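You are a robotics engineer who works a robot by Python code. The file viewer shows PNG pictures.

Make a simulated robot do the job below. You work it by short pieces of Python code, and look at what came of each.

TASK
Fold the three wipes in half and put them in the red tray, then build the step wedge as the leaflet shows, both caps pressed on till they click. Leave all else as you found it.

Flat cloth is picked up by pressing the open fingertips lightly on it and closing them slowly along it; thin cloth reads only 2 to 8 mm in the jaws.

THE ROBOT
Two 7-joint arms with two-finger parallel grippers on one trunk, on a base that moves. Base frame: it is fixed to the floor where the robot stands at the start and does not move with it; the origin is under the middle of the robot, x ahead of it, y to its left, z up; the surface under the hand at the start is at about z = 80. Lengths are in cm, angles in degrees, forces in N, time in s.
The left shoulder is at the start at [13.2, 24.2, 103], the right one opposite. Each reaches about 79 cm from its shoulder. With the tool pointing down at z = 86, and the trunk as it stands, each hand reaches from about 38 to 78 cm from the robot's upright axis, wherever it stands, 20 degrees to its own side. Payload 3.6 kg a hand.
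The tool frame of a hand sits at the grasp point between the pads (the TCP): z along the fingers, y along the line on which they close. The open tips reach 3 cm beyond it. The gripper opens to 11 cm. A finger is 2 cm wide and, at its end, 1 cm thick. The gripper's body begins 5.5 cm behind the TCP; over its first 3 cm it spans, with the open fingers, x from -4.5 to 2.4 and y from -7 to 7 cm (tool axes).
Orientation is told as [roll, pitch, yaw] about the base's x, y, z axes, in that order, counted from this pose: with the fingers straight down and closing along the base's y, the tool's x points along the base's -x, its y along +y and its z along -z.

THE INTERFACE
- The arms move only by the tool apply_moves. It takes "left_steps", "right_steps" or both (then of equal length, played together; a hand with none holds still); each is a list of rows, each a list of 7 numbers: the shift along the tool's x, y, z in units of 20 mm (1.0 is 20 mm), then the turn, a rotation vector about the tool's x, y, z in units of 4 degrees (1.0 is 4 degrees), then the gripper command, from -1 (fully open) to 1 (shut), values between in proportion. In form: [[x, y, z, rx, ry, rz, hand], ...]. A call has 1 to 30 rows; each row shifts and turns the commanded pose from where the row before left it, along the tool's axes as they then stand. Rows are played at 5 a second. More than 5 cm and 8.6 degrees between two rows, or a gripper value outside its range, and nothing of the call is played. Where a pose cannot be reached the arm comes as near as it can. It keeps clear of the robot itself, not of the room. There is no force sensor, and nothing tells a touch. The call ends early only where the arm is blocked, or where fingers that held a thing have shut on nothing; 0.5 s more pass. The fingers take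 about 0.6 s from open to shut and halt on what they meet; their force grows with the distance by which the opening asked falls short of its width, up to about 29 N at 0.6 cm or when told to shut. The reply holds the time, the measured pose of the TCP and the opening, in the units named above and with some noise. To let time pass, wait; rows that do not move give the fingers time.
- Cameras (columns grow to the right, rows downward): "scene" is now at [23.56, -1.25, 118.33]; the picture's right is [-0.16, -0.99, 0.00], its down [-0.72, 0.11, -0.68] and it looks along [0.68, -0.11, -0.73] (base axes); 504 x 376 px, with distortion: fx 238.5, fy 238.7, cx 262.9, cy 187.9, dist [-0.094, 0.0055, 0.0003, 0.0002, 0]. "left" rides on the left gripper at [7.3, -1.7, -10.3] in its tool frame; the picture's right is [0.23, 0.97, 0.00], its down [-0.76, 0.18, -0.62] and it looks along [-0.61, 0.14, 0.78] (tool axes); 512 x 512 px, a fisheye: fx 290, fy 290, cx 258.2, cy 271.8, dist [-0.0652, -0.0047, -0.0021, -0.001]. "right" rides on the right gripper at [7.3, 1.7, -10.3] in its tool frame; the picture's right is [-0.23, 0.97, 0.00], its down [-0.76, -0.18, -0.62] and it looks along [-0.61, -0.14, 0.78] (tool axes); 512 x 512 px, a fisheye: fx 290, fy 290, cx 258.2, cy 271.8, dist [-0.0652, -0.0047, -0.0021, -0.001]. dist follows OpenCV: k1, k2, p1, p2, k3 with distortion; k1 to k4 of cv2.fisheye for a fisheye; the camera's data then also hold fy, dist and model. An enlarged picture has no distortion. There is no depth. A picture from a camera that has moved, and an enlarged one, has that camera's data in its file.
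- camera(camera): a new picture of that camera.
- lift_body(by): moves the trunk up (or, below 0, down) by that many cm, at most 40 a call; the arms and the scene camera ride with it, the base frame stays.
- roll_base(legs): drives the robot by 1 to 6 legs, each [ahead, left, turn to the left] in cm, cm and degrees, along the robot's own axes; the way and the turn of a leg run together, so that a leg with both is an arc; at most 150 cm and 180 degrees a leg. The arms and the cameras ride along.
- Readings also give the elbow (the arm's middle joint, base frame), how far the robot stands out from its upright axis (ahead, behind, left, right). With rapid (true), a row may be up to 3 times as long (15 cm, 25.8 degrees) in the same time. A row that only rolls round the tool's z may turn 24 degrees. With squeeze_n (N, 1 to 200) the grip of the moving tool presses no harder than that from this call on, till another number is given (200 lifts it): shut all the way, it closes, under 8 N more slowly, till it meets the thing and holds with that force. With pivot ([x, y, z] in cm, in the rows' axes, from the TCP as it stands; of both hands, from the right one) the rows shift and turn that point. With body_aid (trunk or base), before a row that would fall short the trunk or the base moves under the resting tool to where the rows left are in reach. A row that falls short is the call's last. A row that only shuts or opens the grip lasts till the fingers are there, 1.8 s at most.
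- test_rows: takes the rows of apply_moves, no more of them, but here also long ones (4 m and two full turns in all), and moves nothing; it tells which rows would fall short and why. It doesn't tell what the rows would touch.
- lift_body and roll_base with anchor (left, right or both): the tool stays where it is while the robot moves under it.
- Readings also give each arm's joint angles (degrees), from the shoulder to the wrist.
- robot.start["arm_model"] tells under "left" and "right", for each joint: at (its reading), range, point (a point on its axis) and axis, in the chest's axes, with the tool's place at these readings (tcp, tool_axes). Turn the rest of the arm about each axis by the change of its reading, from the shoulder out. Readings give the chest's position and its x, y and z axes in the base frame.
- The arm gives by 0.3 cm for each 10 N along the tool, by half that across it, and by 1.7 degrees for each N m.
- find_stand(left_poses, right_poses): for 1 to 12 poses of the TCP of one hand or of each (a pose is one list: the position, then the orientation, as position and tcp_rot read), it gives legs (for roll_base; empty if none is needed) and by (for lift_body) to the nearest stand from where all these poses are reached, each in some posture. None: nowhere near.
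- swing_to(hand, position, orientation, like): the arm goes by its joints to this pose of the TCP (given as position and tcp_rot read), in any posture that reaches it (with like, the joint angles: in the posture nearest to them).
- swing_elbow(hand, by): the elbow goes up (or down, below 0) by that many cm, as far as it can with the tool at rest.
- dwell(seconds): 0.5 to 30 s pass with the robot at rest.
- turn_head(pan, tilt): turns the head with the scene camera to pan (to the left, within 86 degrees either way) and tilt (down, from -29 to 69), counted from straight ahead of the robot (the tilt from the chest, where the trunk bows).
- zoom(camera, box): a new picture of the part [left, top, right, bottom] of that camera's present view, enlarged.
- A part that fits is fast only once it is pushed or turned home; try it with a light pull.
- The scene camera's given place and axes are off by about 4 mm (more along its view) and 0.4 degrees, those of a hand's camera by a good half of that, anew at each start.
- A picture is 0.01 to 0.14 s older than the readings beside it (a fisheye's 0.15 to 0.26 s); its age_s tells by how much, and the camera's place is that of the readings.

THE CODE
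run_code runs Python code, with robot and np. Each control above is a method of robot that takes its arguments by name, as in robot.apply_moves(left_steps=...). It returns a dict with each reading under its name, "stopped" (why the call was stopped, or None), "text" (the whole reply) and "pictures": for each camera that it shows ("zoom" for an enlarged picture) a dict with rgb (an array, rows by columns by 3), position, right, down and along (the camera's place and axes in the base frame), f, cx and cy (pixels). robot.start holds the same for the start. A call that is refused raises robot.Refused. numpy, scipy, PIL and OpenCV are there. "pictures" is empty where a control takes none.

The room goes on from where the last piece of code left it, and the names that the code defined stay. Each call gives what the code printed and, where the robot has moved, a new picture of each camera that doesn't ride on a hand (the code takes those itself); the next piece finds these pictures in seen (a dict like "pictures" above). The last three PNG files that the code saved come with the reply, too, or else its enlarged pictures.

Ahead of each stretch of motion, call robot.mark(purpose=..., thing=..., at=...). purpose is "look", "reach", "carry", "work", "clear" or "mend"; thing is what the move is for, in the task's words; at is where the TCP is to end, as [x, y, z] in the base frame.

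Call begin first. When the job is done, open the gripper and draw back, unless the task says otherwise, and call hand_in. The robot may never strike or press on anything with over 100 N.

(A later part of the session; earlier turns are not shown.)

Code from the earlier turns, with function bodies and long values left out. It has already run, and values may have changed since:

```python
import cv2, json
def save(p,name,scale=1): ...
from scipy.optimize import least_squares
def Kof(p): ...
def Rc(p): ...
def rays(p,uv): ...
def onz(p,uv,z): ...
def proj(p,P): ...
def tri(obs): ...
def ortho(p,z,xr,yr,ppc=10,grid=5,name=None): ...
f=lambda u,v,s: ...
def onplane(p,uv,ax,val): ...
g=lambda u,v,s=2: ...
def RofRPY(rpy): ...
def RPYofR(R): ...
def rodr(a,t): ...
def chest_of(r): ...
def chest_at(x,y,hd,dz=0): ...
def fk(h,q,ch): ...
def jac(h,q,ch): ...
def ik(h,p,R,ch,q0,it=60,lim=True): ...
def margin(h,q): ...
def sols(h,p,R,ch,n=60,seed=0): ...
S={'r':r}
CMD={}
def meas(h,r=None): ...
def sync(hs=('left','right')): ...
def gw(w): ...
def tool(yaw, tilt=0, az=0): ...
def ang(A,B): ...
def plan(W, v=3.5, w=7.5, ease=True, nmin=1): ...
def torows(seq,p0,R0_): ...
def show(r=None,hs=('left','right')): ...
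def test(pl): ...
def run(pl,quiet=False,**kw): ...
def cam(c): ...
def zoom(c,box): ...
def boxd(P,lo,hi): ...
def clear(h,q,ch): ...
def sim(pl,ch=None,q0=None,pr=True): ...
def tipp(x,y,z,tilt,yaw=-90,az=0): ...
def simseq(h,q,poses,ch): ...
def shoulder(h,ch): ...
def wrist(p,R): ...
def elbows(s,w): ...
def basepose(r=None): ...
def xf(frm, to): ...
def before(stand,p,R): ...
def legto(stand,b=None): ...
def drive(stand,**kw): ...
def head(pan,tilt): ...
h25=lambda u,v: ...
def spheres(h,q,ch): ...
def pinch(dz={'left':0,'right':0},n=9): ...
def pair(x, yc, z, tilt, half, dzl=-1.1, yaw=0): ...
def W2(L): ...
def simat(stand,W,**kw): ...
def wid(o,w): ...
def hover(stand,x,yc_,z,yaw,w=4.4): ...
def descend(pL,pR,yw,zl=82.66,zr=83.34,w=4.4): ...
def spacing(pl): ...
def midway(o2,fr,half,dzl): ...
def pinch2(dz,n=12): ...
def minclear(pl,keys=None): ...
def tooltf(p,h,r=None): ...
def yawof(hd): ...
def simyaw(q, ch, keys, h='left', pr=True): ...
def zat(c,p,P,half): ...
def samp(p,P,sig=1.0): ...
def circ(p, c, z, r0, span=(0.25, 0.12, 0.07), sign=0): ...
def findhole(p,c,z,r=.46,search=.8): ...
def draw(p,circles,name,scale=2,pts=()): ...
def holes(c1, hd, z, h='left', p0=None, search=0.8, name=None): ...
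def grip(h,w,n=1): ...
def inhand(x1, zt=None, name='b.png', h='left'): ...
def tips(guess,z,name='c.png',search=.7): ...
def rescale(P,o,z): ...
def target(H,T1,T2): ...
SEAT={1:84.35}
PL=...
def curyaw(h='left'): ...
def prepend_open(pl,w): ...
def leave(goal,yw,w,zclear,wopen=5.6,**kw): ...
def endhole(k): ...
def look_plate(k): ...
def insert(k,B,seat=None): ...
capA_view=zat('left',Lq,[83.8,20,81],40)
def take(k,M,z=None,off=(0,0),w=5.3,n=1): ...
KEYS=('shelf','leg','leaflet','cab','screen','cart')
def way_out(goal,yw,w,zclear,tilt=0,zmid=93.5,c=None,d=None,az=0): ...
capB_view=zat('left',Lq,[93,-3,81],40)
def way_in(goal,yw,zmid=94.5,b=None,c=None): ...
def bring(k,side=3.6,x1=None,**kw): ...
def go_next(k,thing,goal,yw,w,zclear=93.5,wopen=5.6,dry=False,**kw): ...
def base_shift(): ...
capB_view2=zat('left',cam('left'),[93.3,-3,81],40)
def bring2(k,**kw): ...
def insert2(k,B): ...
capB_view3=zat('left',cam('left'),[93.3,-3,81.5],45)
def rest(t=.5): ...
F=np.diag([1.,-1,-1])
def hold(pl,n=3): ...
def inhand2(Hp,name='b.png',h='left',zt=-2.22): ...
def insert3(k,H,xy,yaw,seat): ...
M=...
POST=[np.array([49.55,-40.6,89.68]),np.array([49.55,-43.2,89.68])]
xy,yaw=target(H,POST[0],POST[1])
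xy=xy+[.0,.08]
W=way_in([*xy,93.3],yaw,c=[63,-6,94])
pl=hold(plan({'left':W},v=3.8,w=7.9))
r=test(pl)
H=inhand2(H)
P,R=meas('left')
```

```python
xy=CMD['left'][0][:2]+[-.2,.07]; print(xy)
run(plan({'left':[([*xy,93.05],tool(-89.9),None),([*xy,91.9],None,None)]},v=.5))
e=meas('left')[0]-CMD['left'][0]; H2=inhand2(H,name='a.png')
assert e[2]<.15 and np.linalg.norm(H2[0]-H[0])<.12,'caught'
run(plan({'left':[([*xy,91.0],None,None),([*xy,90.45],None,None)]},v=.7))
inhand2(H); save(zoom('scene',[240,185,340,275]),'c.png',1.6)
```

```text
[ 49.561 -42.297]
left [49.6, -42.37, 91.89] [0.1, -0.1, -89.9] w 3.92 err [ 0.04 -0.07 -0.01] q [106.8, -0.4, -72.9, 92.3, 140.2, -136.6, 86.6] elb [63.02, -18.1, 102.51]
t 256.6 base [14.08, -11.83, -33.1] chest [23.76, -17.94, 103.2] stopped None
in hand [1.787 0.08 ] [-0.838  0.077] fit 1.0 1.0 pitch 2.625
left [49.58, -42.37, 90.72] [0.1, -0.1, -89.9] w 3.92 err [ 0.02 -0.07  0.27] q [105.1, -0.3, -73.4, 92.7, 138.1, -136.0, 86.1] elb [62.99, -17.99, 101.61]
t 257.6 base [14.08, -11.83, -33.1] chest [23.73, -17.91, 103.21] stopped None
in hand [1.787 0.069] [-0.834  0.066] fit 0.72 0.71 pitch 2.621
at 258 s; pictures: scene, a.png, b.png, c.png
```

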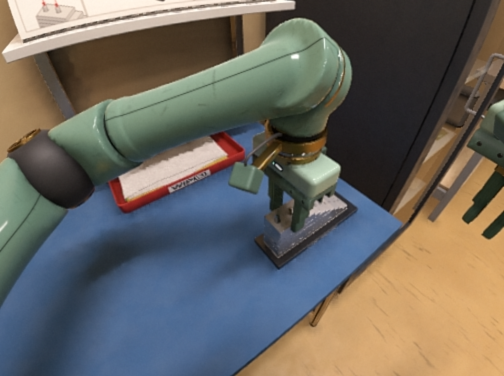

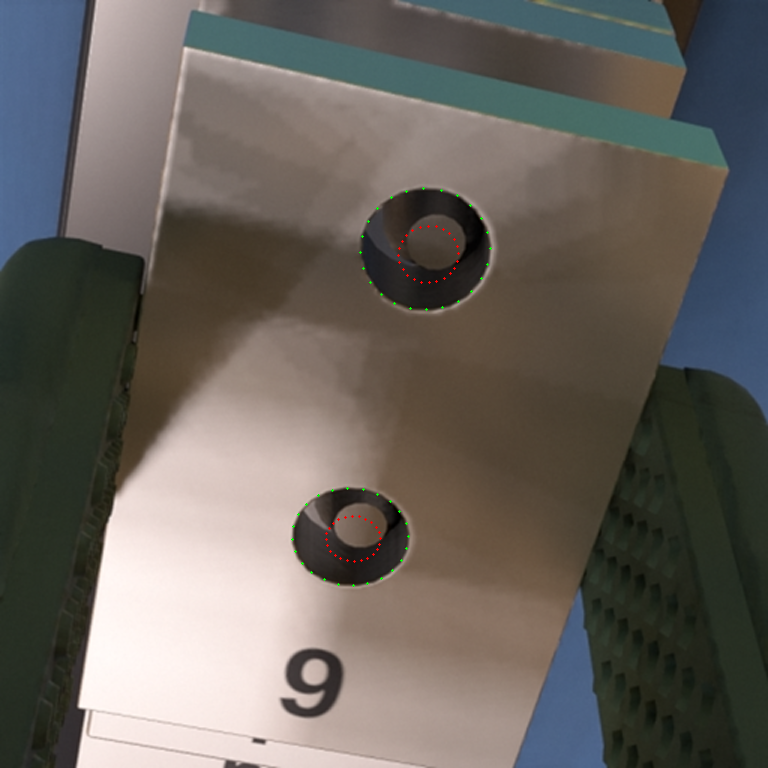

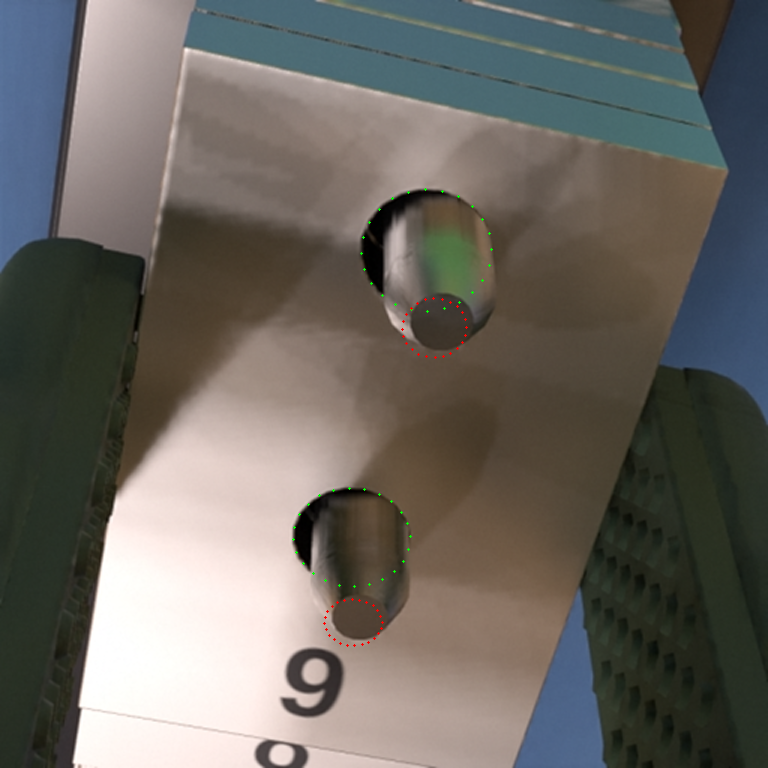

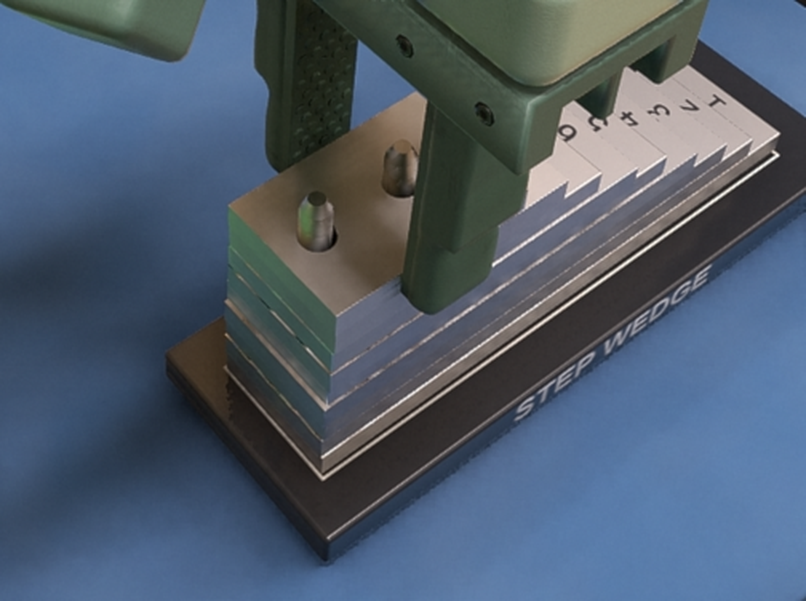

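```python
save(capA_view,'a.png',1.5); save(capB_view,'b.png',1.5); save(capB_view3,'c.png',1.5)
for v in(capA_view,capB_view,capB_view2,capB_view3): print(v['position'])
```

```text
[92.39 15.74 95.6 ]
[81.16  0.04 95.56]
[91.37 -0.11 95.54]
[88.8  -3.42 95.24]
at 258 s; pictures: a.png, b.png, c.png
```

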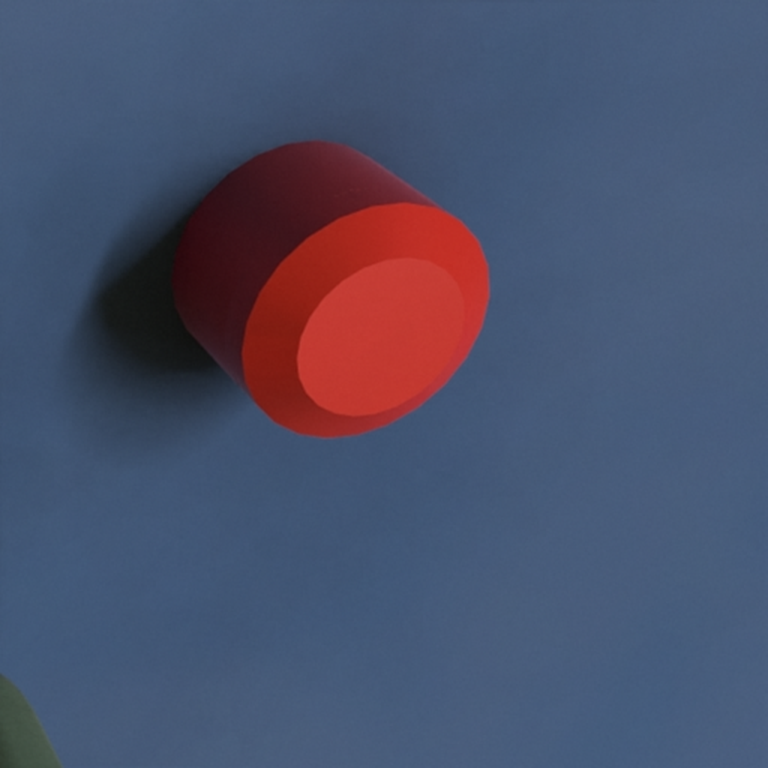

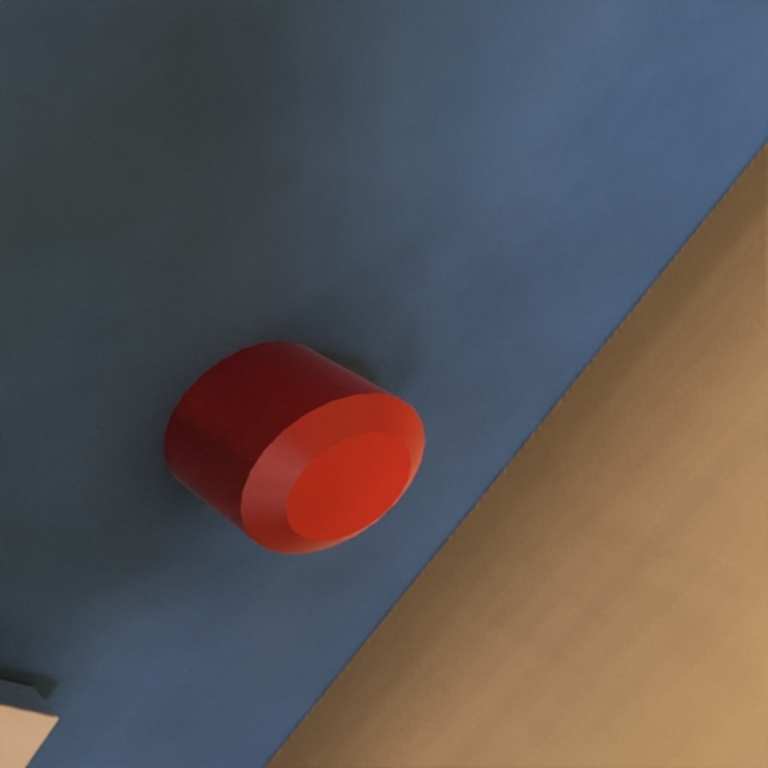

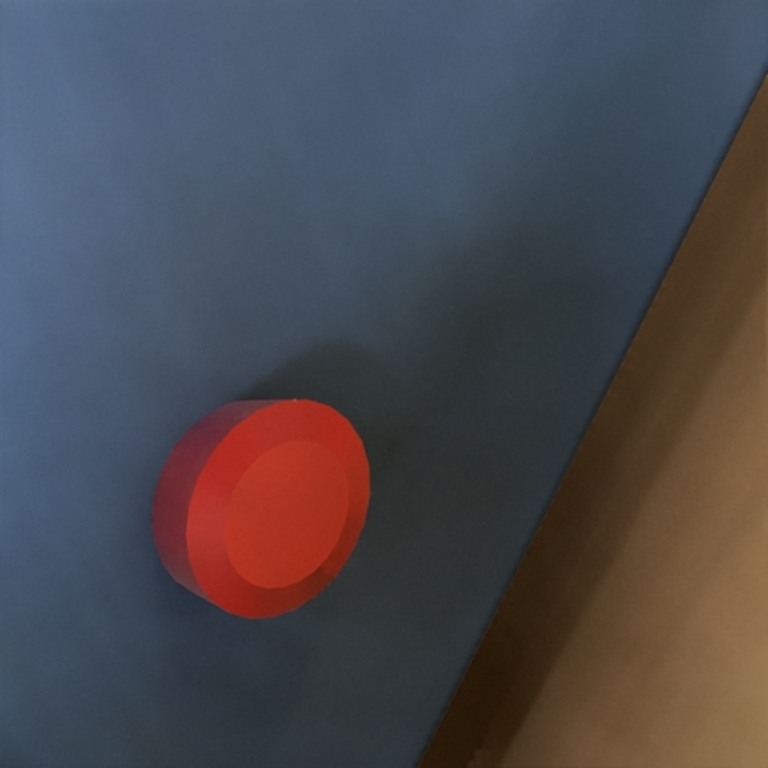

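```python
def redmask(p):
    I=cv2.GaussianBlur(p['rgb'].astype(np.float32),(0,0),.8); m=((I[...,0]-np.maximum(I[...,1],I[...,2]*.8))/(I.sum(2)+20)>.16)&(I[...,1]<.55*I[...,0])
    m=cv2.morphologyEx(m.astype(np.uint8),cv2.MORPH_OPEN,np.ones((3,3))); return m
def redcont(p,near):
    m=redmask(p); cs,_=cv2.findContours(m,cv2.RETR_EXTERNAL,cv2.CHAIN_APPROX_NONE); cs=[c for c in cs if len(c)>60]; uv=proj(p,near)[0]
    c=min(cs,key=lambda c:np.linalg.norm(c[:,0].mean(0)-uv)); return c[:,0].astype(float)
AA=np.linspace(0,2*np.pi,48,endpoint=False)
def caprings(x,y,z0,r,h1,r2,h2): return np.concatenate([np.c_[x+rr*np.cos(AA),y+rr*np.sin(AA),np.full(48,z0+hh)] for rr,hh in((r,0),(r,h1),(r2,h2))])
def hulld(uv,pts):
    from scipy.spatial import ConvexHull
    E=ConvexHull(uv).equations; return (pts@E[:,:2].T+E[:,2]).max(1)+.5
views=[(capA_view,[84,20,81]),(capB_view,[93.3,-3,81]),(capB_view2,[93.3,-3,81]),(capB_view3,[93.3,-3,81])]
for p,c in views:
    pts=redcont(p,c)[::3]
    s=least_squares(lambda v:hulld(proj(p,caprings(v[0],v[1],79.95,v[2],v[3],v[2]*.67,v[3]+.3)),pts),[c[0],c[1],.9,1.7],loss='soft_l1',f_scale=1.); print(s.x,np.abs(s.fun).mean())
# top flat, from the picture of cap A
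for zt in(81.8,82,82.2): print(zt,onz(capA_view,[g(381,336,1.5)],zt),onz(capB_view,[g(349,487,1.5)],zt),onz(capB_view3,[g(287,514,1.5)],zt))
print('table edge',onz(capB_view3,[g(600,400,1.5)],79.9))
```

```text
[84.332 19.003  0.882  1.713] 0.7763087775340337
[93.042 -3.144  0.879  1.728] 0.42117038279812596
[93.698 -3.524  0.96   0.676] 1.8555172101540878
[93.056 -3.287  0.889  1.691] 0.9567713787627103
81.8 [[84.252 19.013 81.8  ]] [[93.202 -3.179 81.8  ]] [[93.092 -3.27  81.8  ]]
82 [[84.369 18.966 82.   ]] [[93.027 -3.132 82.   ]] [[93.028 -3.272 82.   ]]
82.2 [[84.487 18.918 82.2  ]] [[92.852 -3.086 82.2  ]] [[92.964 -3.274 82.2  ]]
table edge [[96.513 -1.58  79.9  ]]
at 258 s; pictures: none, as the robot has not moved
```

```python
if go_next('plate 9','red cap',[84.0,19.6,86.0],-90,4,zclear=93.8,c=[64,-12,93.5]):
    Lq=cam('left'); save(Lq,'a.png',1.5)
    pA=zat('left',Lq,[84,19.6,81],45)
    def fitcap(p,c,z0=79.95):
        pts=redcont(p,c)[::2]
        s=least_squares(lambda v:hulld(proj(p,caprings(v[0],v[1],z0,v[2],v[3],v[2]*.67,v[3]+.3)),pts),[c[0],c[1],.88,1.7],loss='soft_l1',f_scale=1.); print('cap',s.x,'res',np.abs(s.fun).mean().round(2)); return s.x
    cA=fitcap(pA,[84,19.6,81])
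    draw(pA,[(cA[:2],79.95,cA[2],(0,255,0)),(cA[:2],79.95+cA[3],cA[2],(0,255,0)),(cA[:2],80.25+cA[3],cA[2]*.67,(0,255,0))],'b.png',1.5)
    save(base_shift()[0],'c.png',1.5)
```

```text
26 rows: every row is in reach
 sim left q [  77.   94.  -57.   82.  129. -112.  -32.] elb [ 56.  27. 104.] minmargin 5 err 0.0 {}
left [49.53, -42.35, 90.46] [0.2, 0.1, -90.0] w 5.63 err [-0.03 -0.05  0.01] q [104.8, -0.3, -73.5, 92.9, 137.9, -135.9, 86.2] elb [63.0, -18.0, 101.39]
t 258.2 base [14.08, -11.84, -33.1] chest [23.73, -17.93, 103.21] stopped None
left [83.81, 19.64, 86.05] [0.2, 0.3, -90.0] w 4.06 err [-0.19  0.04  0.05] q [93.9, 94.4, -72.2, 82.8, 128.1, -114.1, -30.9] elb [55.9, 27.39, 103.4]
t 263.5 base [14.08, -11.83, -33.1] chest [23.73, -17.9, 103.24] stopped None
cap [83.836 19.192  0.878  1.779] res 0.74
base shift [([-0.01, 0.0], 0.99), ([-0.02, -0.01], 1.0), ([-0.02, 0.0], 0.84)]
at 264 s; pictures: scene, a.png, b.png, c.png
```

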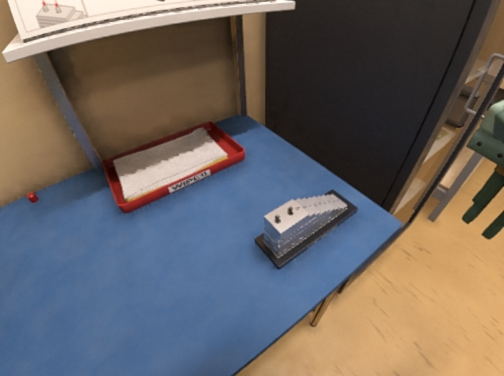

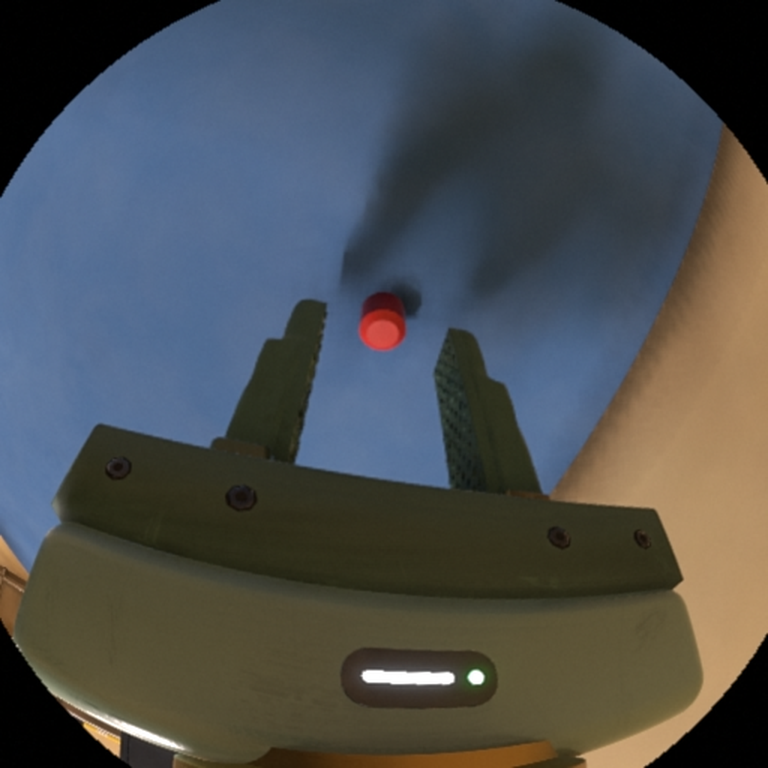

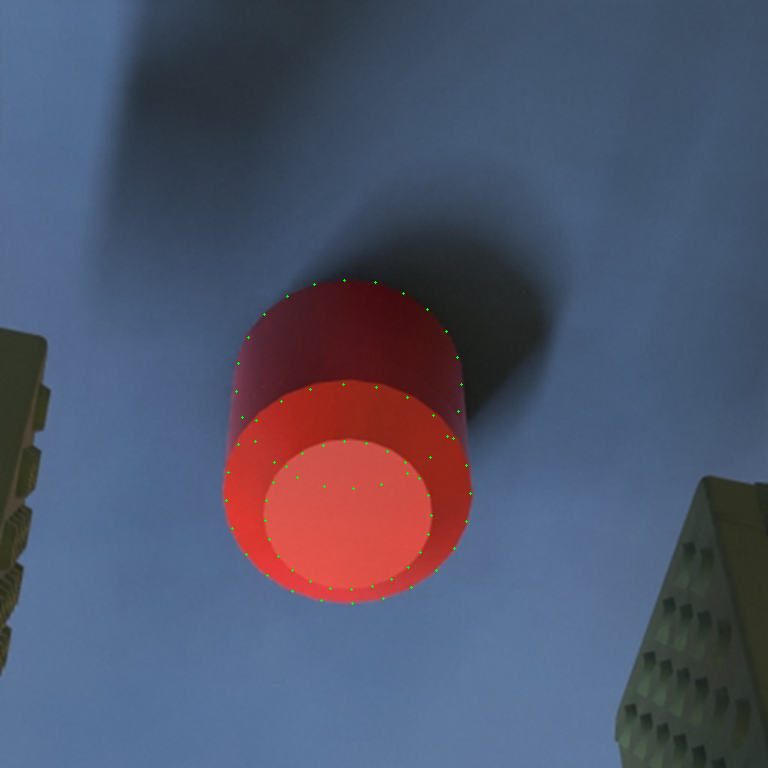

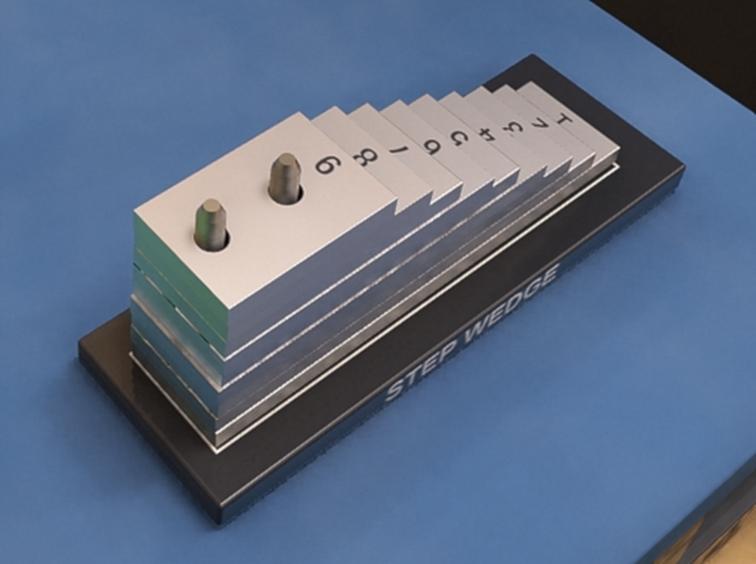

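```python
robot.mark(purpose='reach',thing='red cap',at=[83.95,19.2,83.3])
run(hold(plan({'left':[([84.04,19.17,84.8],None,None),([84.04,19.17,83.28],None,2.8)]},v=1.2),2))
pA2=zat('left',cam('left'),[83.85,19.2,81],45); cA2=fitcap(pA2,[83.85,19.2,81])
p,R=CMD['left']; run({'left':[(p,R,gw(2.2)),(p,R,gw(1.8)),(p,R,1.)]})
pA3=zat('left',cam('left'),[83.85,19.2,81],45)
draw(pA3,[(cA2[:2],79.95,cA2[2],(0,255,0)),(cA2[:2],79.95+cA2[3],cA2[2],(0,255,0)),(cA2[:2],80.25+cA2[3],cA2[2]*.67,(0,255,0))],'b.png',1.5);
```

```text
left [83.88, 19.21, 83.36] [-0.2, 0.1, -90.0] w 2.83 err [-0.16  0.04  0.08] q [91.4, 94.0, -74.7, 83.0, 125.6, -107.4, -33.7] elb [56.11, 27.32, 103.19]
t 264.8 base [14.08, -11.83, -33.1] chest [23.73, -17.9, 103.24] stopped None
cap [83.876 19.226  0.858  1.844] res 1.54
left [83.93, 19.2, 83.38] [0.0, -0.1, -90.0] w 1.68 err [-0.11  0.03  0.1 ] q [91.3, 94.1, -74.7, 82.9, 125.5, -107.0, -34.1] elb [56.11, 27.32, 103.19]
t 266.0 base [14.08, -11.83, -33.1] chest [23.73, -17.9, 103.24] stopped None
at 266 s; pictures: scene, b.png
```

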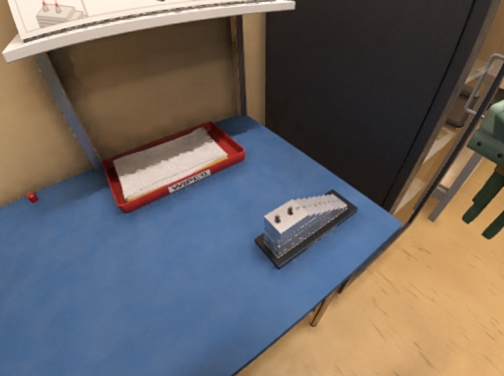

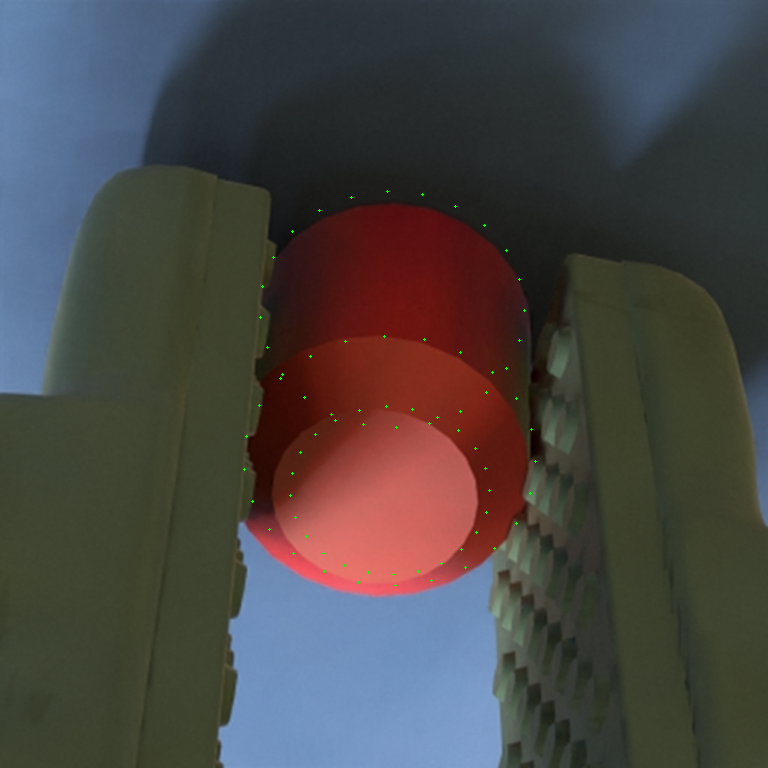

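```python
for p_,c in((pA,cA),(pA2,cA2),(pA3,cA2)):
    t=circ(p_,c[:2],81.95,.6,span=(.15,.07,.04)); s=circ(p_,t[0],81.65,.9,span=(.1,.05,.04)); print('top',t,'shoulder',s)
def arcfit(p,pix,z,r,c0):
    Q=onz(p,pix,z)[:,:2]; s=least_squares(lambda c:np.linalg.norm(Q-c,axis=1)-r,c0); return s.x,np.abs(s.fun).max()
t=circ(pA3,cA2[:2],81.95,.6,span=(.15,.07,.04))
print('bottom',arcfit(pA3,[g(u,v,1.5) for u,v in((276,250),(320,219),(360,206),(400,204),(440,212),(485,240),(520,290))],79.95,.9,t[0]))
P,R=meas('left'); print(P,RPYofR(R))
draw(pA3,[(t[0],79.95,.9,(0,255,0)),(t[0],81.65,.9,(0,255,0)),(t[0],81.95,t[1],(0,255,255))],'b.png',1.5);
```

```text
top (array([83.84 , 19.163]), np.float64(0.5954873121674354), 1.0) shoulder (array([83.836, 19.166]), np.float64(0.8939188108373507), 1.0)
top (array([83.885, 19.166]), np.float64(0.5973876869006307), 1.0) shoulder (array([83.882, 19.168]), np.float64(0.896217687019925), 0.9722222222222222)
top (array([83.821, 19.076]), np.float64(0.6018231560914306), 0.9583333333333334) shoulder (array([83.846, 19.078]), np.float64(0.8982148812647195), 0.6388888888888888)
bottom (array([83.877, 19.1  ]), np.float64(0.011021670899302505))
[83.93 19.2  83.38] [  0.   -0.1 -90. ]
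at 266 s; pictures: b.png
```

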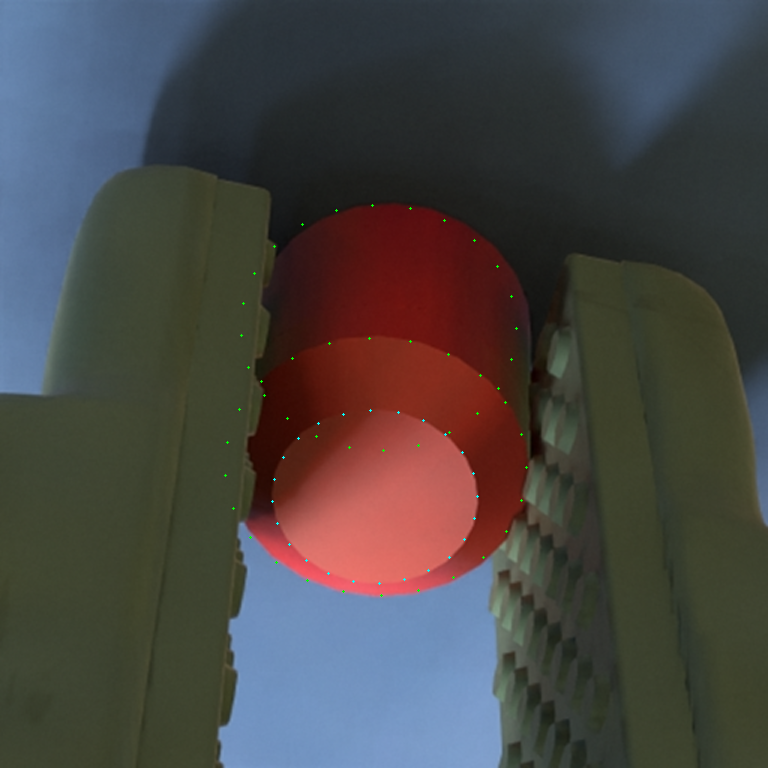

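```python
capoff=np.array([-.07,-.105,-3.43])
xy=POST[1][:2]+[.02,0]-capoff[:2]+[-.03,.08]
W=way_in([*xy,93.7],-90,c=[64,-12,94]); W[-2]=(np.array([xy[0]+2,xy[1]+3,95.2]),W[-2][1],None)
pl=hold(plan({'left':W},v=3.6,w=7.5)); r=test(pl); sim(pl); assert 'every row' in r['text'] and minclear(pl,KEYS)>2
robot.mark(purpose='carry',thing='red cap',at=[float(xy[0]),float(xy[1]),92.0])
run(pl)
def capcheck(other,Rg,name='b.png',off=None):
    P,R=meas('left'); c=P+(capoff if off is None else off); p=zat('left',cam('left'),(c+other+[0,0,1])/2,62)
    t=circ(p,c[:2],c[2]+2,.6,span=(.15,.07,.04)); o=circ(p,other[:2],other[2],.225,span=(.15,.08,.04))
    print('cap top',t,'other tip',o,'cap bottom z',c[2].round(2))
    draw(p,[(t[0],c[2],.9,(0,255,0)),(t[0],c[2]+2,t[1],(0,255,255)),(o[0],other[2],o[1],(255,255,0))],name,1.5); return t,o,p
t,o,pc=capcheck(POST[0],None); save(zoom('scene',[255,180,320,235]),'c.png',2)
```

```text
25 rows: every row is in reach
 sim left q [ 112.   -1.  -76.   89.  142. -132.   82.] elb [ 63. -18. 105.] minmargin 7 err 0.0 {}
left [49.48, -43.13, 93.74] [0.0, 0.1, -89.9] w 1.68 err [-0.13 -0.11  0.04] q [116.0, -0.4, -79.8, 88.8, 141.3, -124.9, 77.3] elb [62.6, -17.9, 107.3]
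t 271.1 base [14.08, -11.83, -33.1] chest [23.71, -17.92, 103.32] stopped None
cap top (array([ 49.366, -43.362]), np.float64(0.6331646645428051), 0.4722222222222222) other tip (array([ 49.592, -40.683]), np.float64(0.23115100680522613), 0.8333333333333334) cap bottom z 90.31
at 271 s; pictures: scene, b.png, c.png
```

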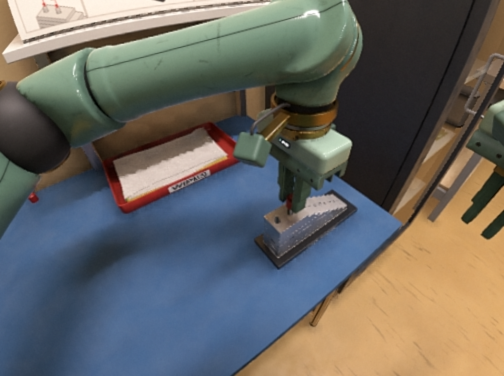

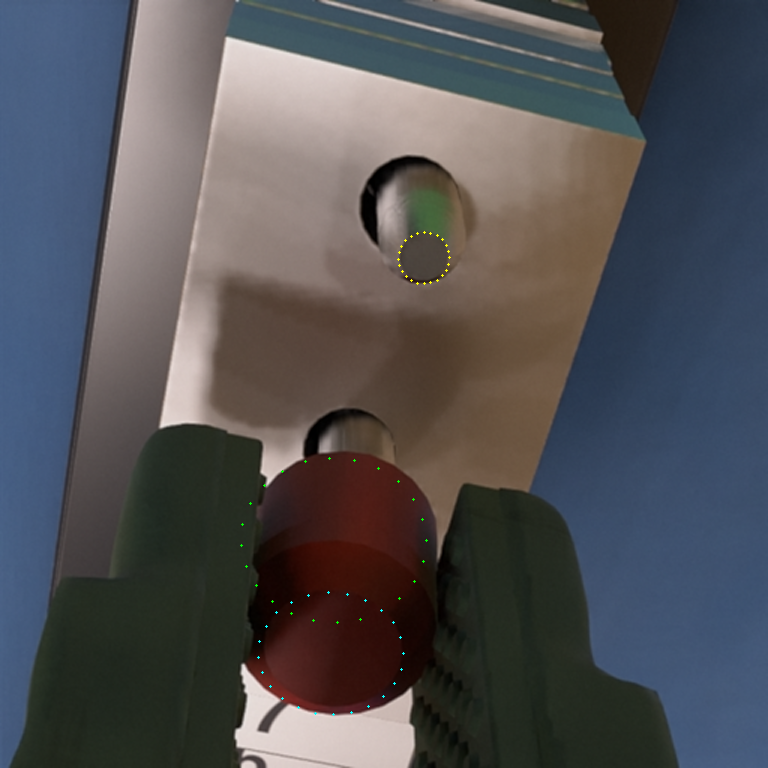

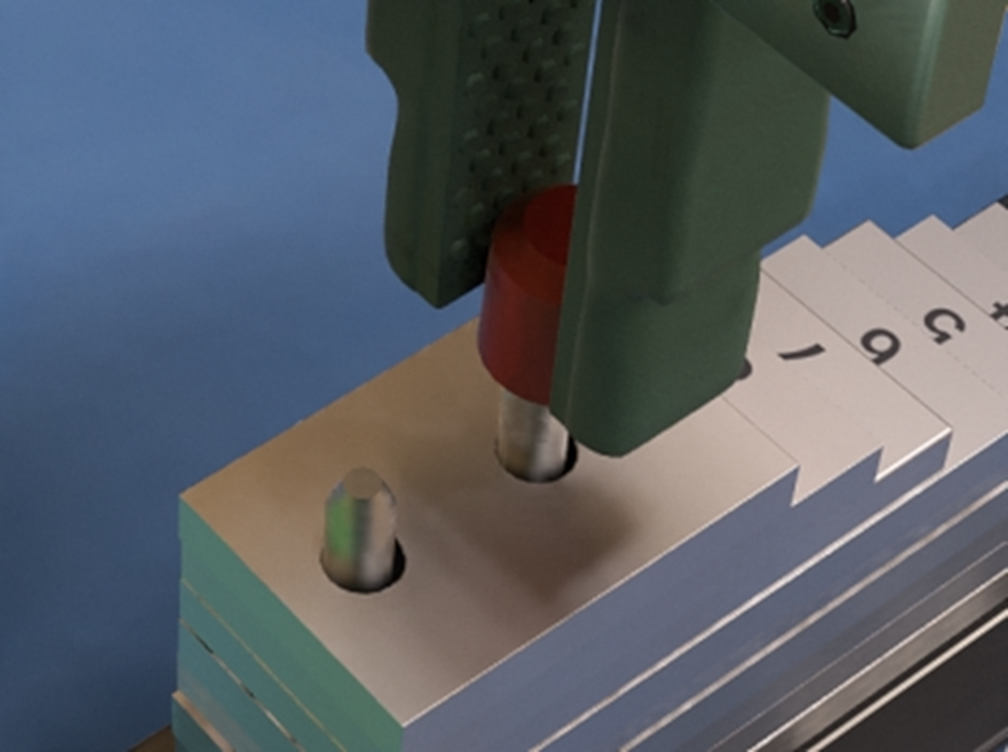

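```python
def arcauto(p,c,z,r=.9,a0=35,a1=145):
    A_=np.radians(np.linspace(a0,a1,40)); U=np.c_[np.cos(A_),np.sin(A_)]; c=np.array(c[:2],float)
    for sp in(.22,.08):
        rs=np.linspace(r-sp,r+sp,61); P=c+U[:,None,:]*rs[None,:,None]; I=samp(p,np.concatenate([P,np.full(P.shape[:2]+(1,),z)],-1))
        red=(I[...,0]-I[...,1])/(I.sum(2)+10); k=(-np.gradient(red,axis=1)).argmax(1); E=c+U*rs[k][:,None]
        s=least_squares(lambda x:np.linalg.norm(E-x,axis=1)-r,c,loss='cauchy',f_scale=.015); c=s.x
    return c,float((np.abs(s.fun)<.02).mean())
P,R=meas('left'); zb_=P[2]-3.43
cb=arcauto(pc,P+capoff,zb_); print(cb,arcfit(pc,[g(u,v,1.5) for u,v in((275,476),(305,459),(345,452),(385,461),(415,482),(432,515))],zb_,.9,cb[0]))
print('same fit at the pick, relative to the TCP',arcauto(pA3,[83.87,19.1],79.95)[0]-[83.93,19.2],'now',cb[0]-P[:2])
inner=np.array([o[0][0],o[0][1]-2.6]); print('inner post',inner,'shift needed',inner-cb[0])
```

```text
(array([ 49.444, -43.293]), 0.95) (array([ 49.438, -43.281]), np.float64(0.0079248455717017))
same fit at the pick, relative to the TCP [-0.04  -0.091] now [-0.036 -0.163]
inner post [ 49.592 -43.283] shift needed [0.148 0.01 ]
at 271 s; pictures: none, as the robot has not moved
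```

```python
xy=CMD['left'][0][:2]+[.13,.01]
robot.mark(purpose='work',thing='red cap',at=[float(xy[0]),float(xy[1]),91.95])
run(hold(plan({'left':[([*xy,93.45],None,None),([*xy,92.3],None,None)]},v=.35),2))
def capstate(name='b.png',off=None):
    P,R=meas('left'); c=P+(capoff if off is None else off); p=zat('left',cam('left'),c+[0,.8,.5],55)
    cb=arcauto(p,c,c[2]); print('rim rel TCP',cb[0]-P[:2],cb[1],'TCP z',P[2])
    draw(p,[(c[:2],c[2],.9,(0,255,0))],name,1.5); save(zoom('scene',[258,188,312,228]),'c.png',2); return p
capstate();
```

```text
left [49.63, -43.05, 92.33] [0.0, 0.1, -89.9] w 1.68 err [-0.11 -0.04  0.03] q [114.1, 0.0, -80.3, 89.8, 139.0, -124.0, 76.9] elb [62.8, -17.79, 106.3]
t 272.8 base [14.08, -11.83, -33.1] chest [23.72, -17.91, 103.32] stopped None
rim rel TCP [-0.003 -0.204] 0.625 TCP z 92.33
at 273 s; pictures: scene, b.png, c.png
```

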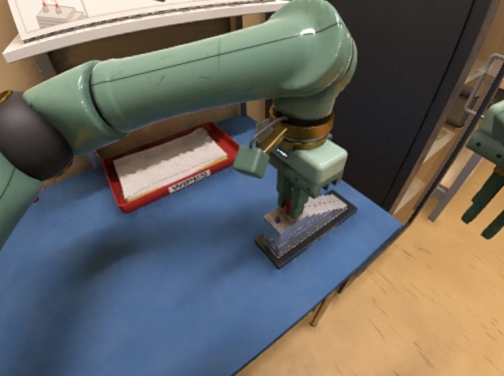

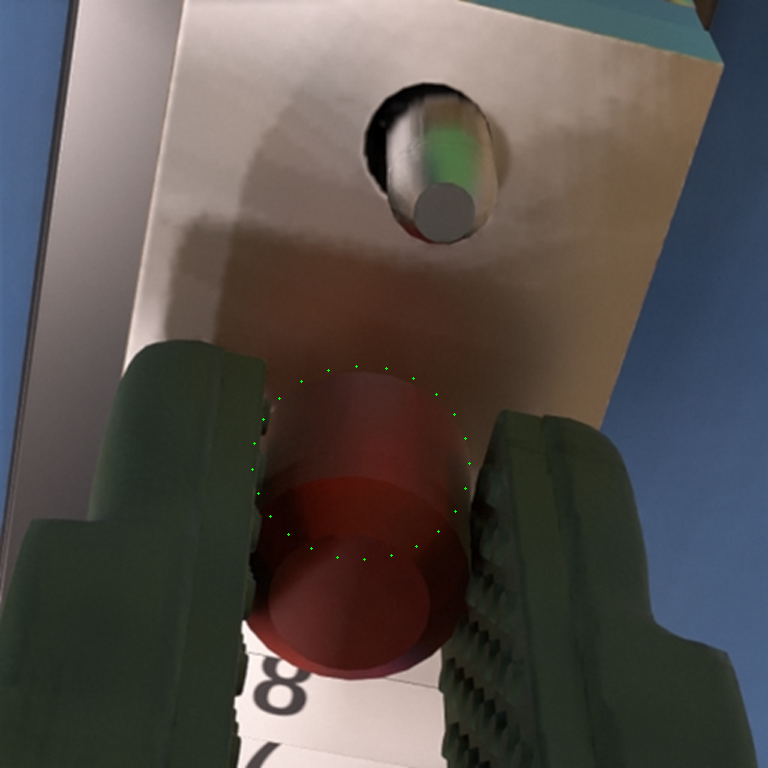

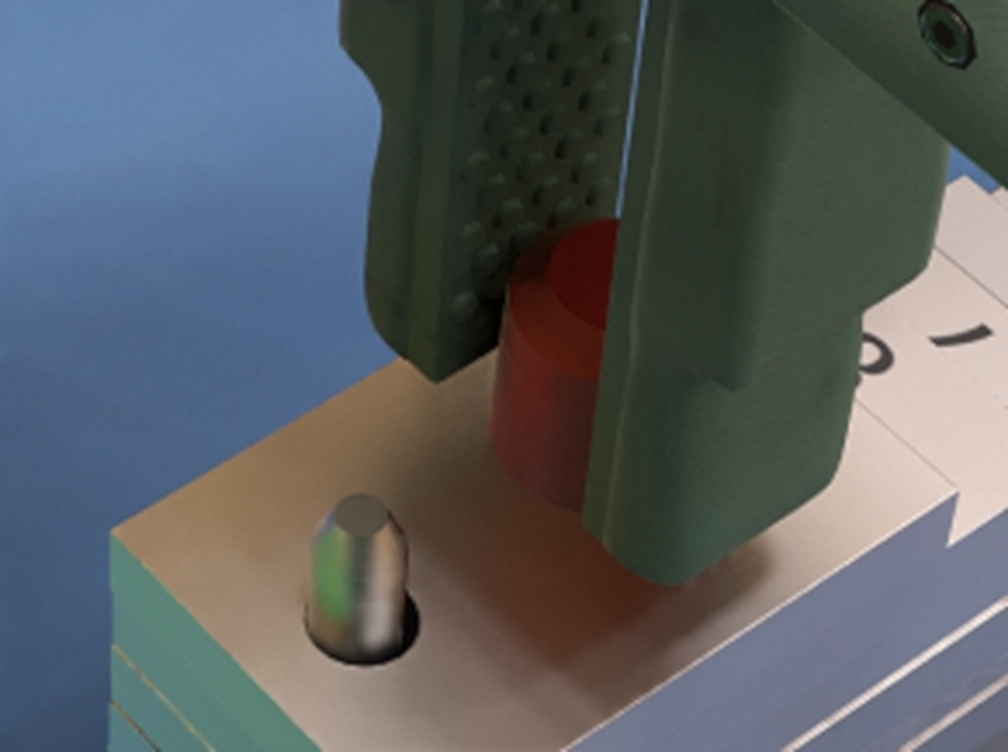

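```python
def press(zs,v=.2):
    out=[]
    for z in zs:
        r=run(plan({'left':[([*CMD['left'][0][:2],z],None,None)]},v=v),quiet=True); P=meas('left')[0]
        print('cmd',z,'z',P[2],'force ~%.0f N'%((P[2]-z-.03)/.03),P[:2],r['left_tcp_rot'],r['left_gripper_width']); out.append(P[2])
    return out
press([91.9,91.6]); capstate();
```

```text
cmd 91.9 z 92.09 force ~5 N [ 49.66 -43.05] [-0.1, 0.0, -89.9] 1.68
cmd 91.6 z 91.97 force ~11 N [ 49.62 -43.05] [0.0, 0.0, -89.9] 1.68
rim rel TCP [-0.172  0.047] 0.425 TCP z 91.97
at 275 s; pictures: scene, b.png, c.png
```

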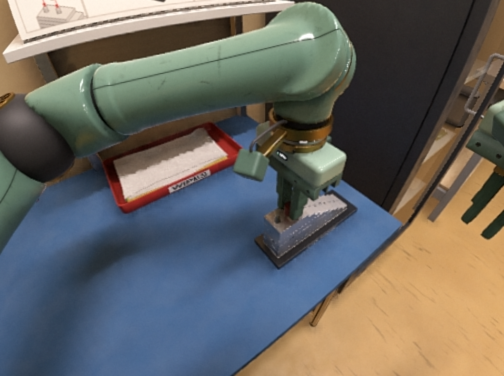

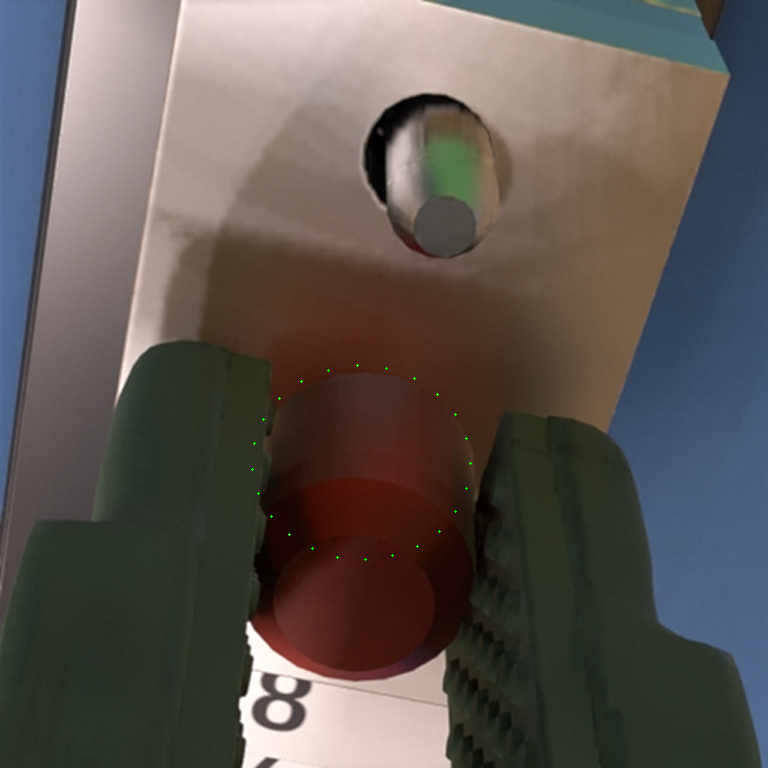

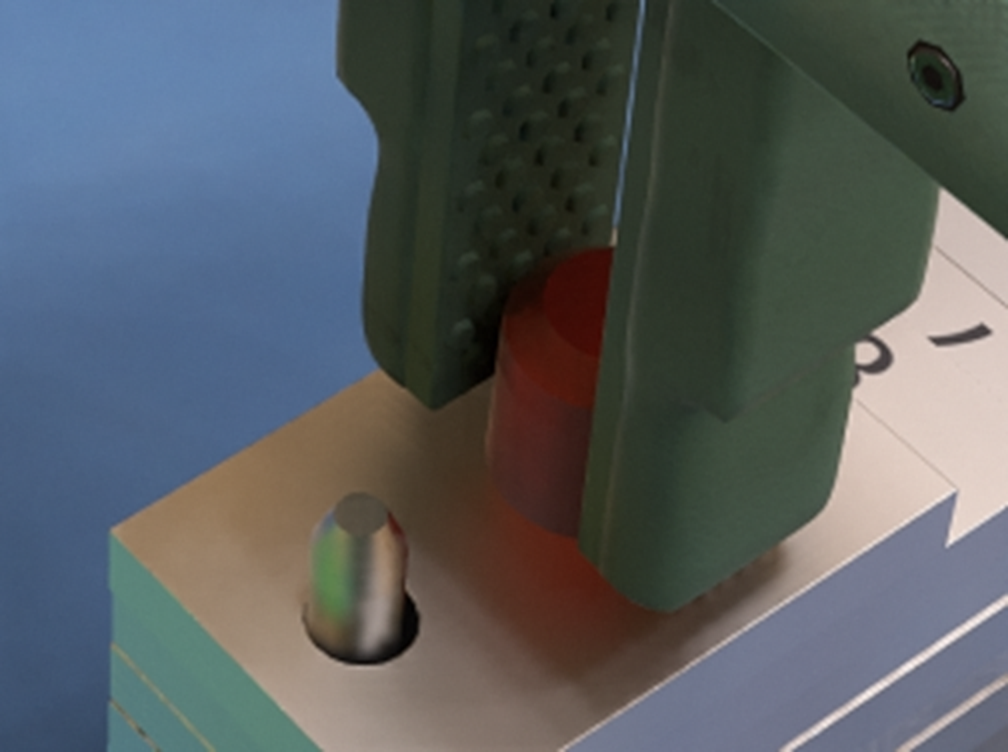

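```python
press([91.35,91.1],v=.25); capstate();
```

```text
cmd 91.35 z 91.95 force ~19 N [ 49.65 -43.05] [-0.1, -0.1, -89.9] 1.68
cmd 91.1 z 91.95 force ~27 N [ 49.65 -43.05] [0.0, -0.2, -89.8] 1.68
rim rel TCP [-0.148  0.104] 0.35 TCP z 91.95
at 276 s; pictures: scene, b.png, c.png
```

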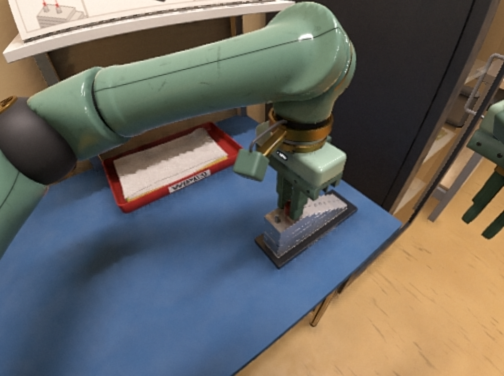

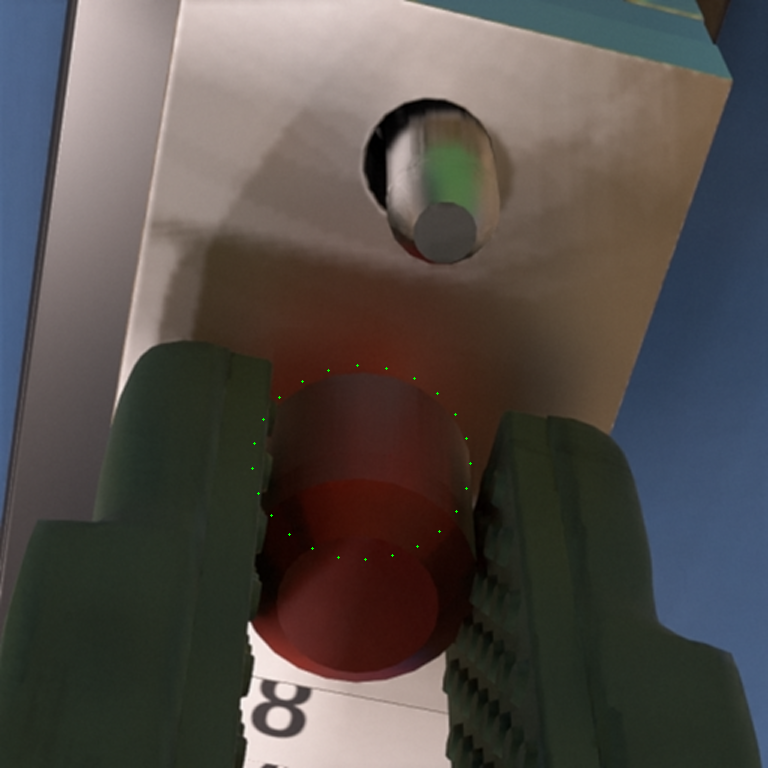

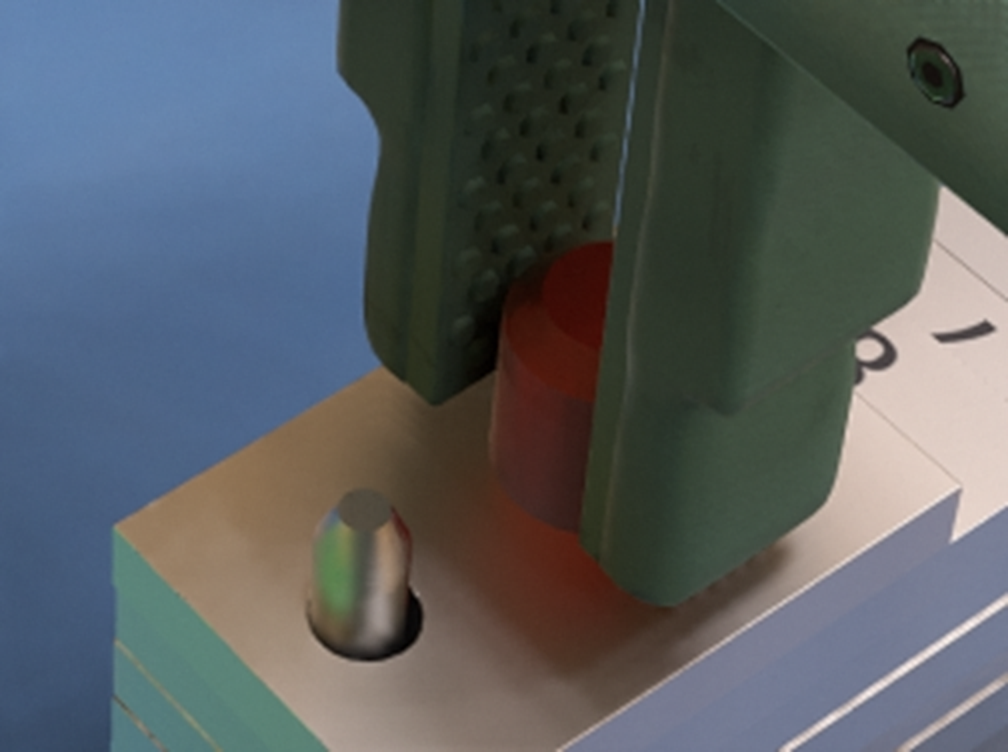

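```python
run(hold(plan({'left':[([*CMD['left'][0][:2],92.18],None,None)]},v=.4),2))
capstate();
```

```text
left [49.66, -43.06, 91.95] [-0.2, 0.1, -89.9] w 1.68 err [-0.08 -0.05 -0.23] q [113.2, 0.0, -79.8, 90.0, 138.6, -124.7, 77.5] elb [62.89, -17.9, 105.71]
t 276.8 base [14.08, -11.83, -33.1] chest [23.78, -17.95, 103.21] stopped None
rim rel TCP [-0.209  0.132] 0.375 TCP z 91.95
at 277 s; pictures: scene, b.png, c.png
```

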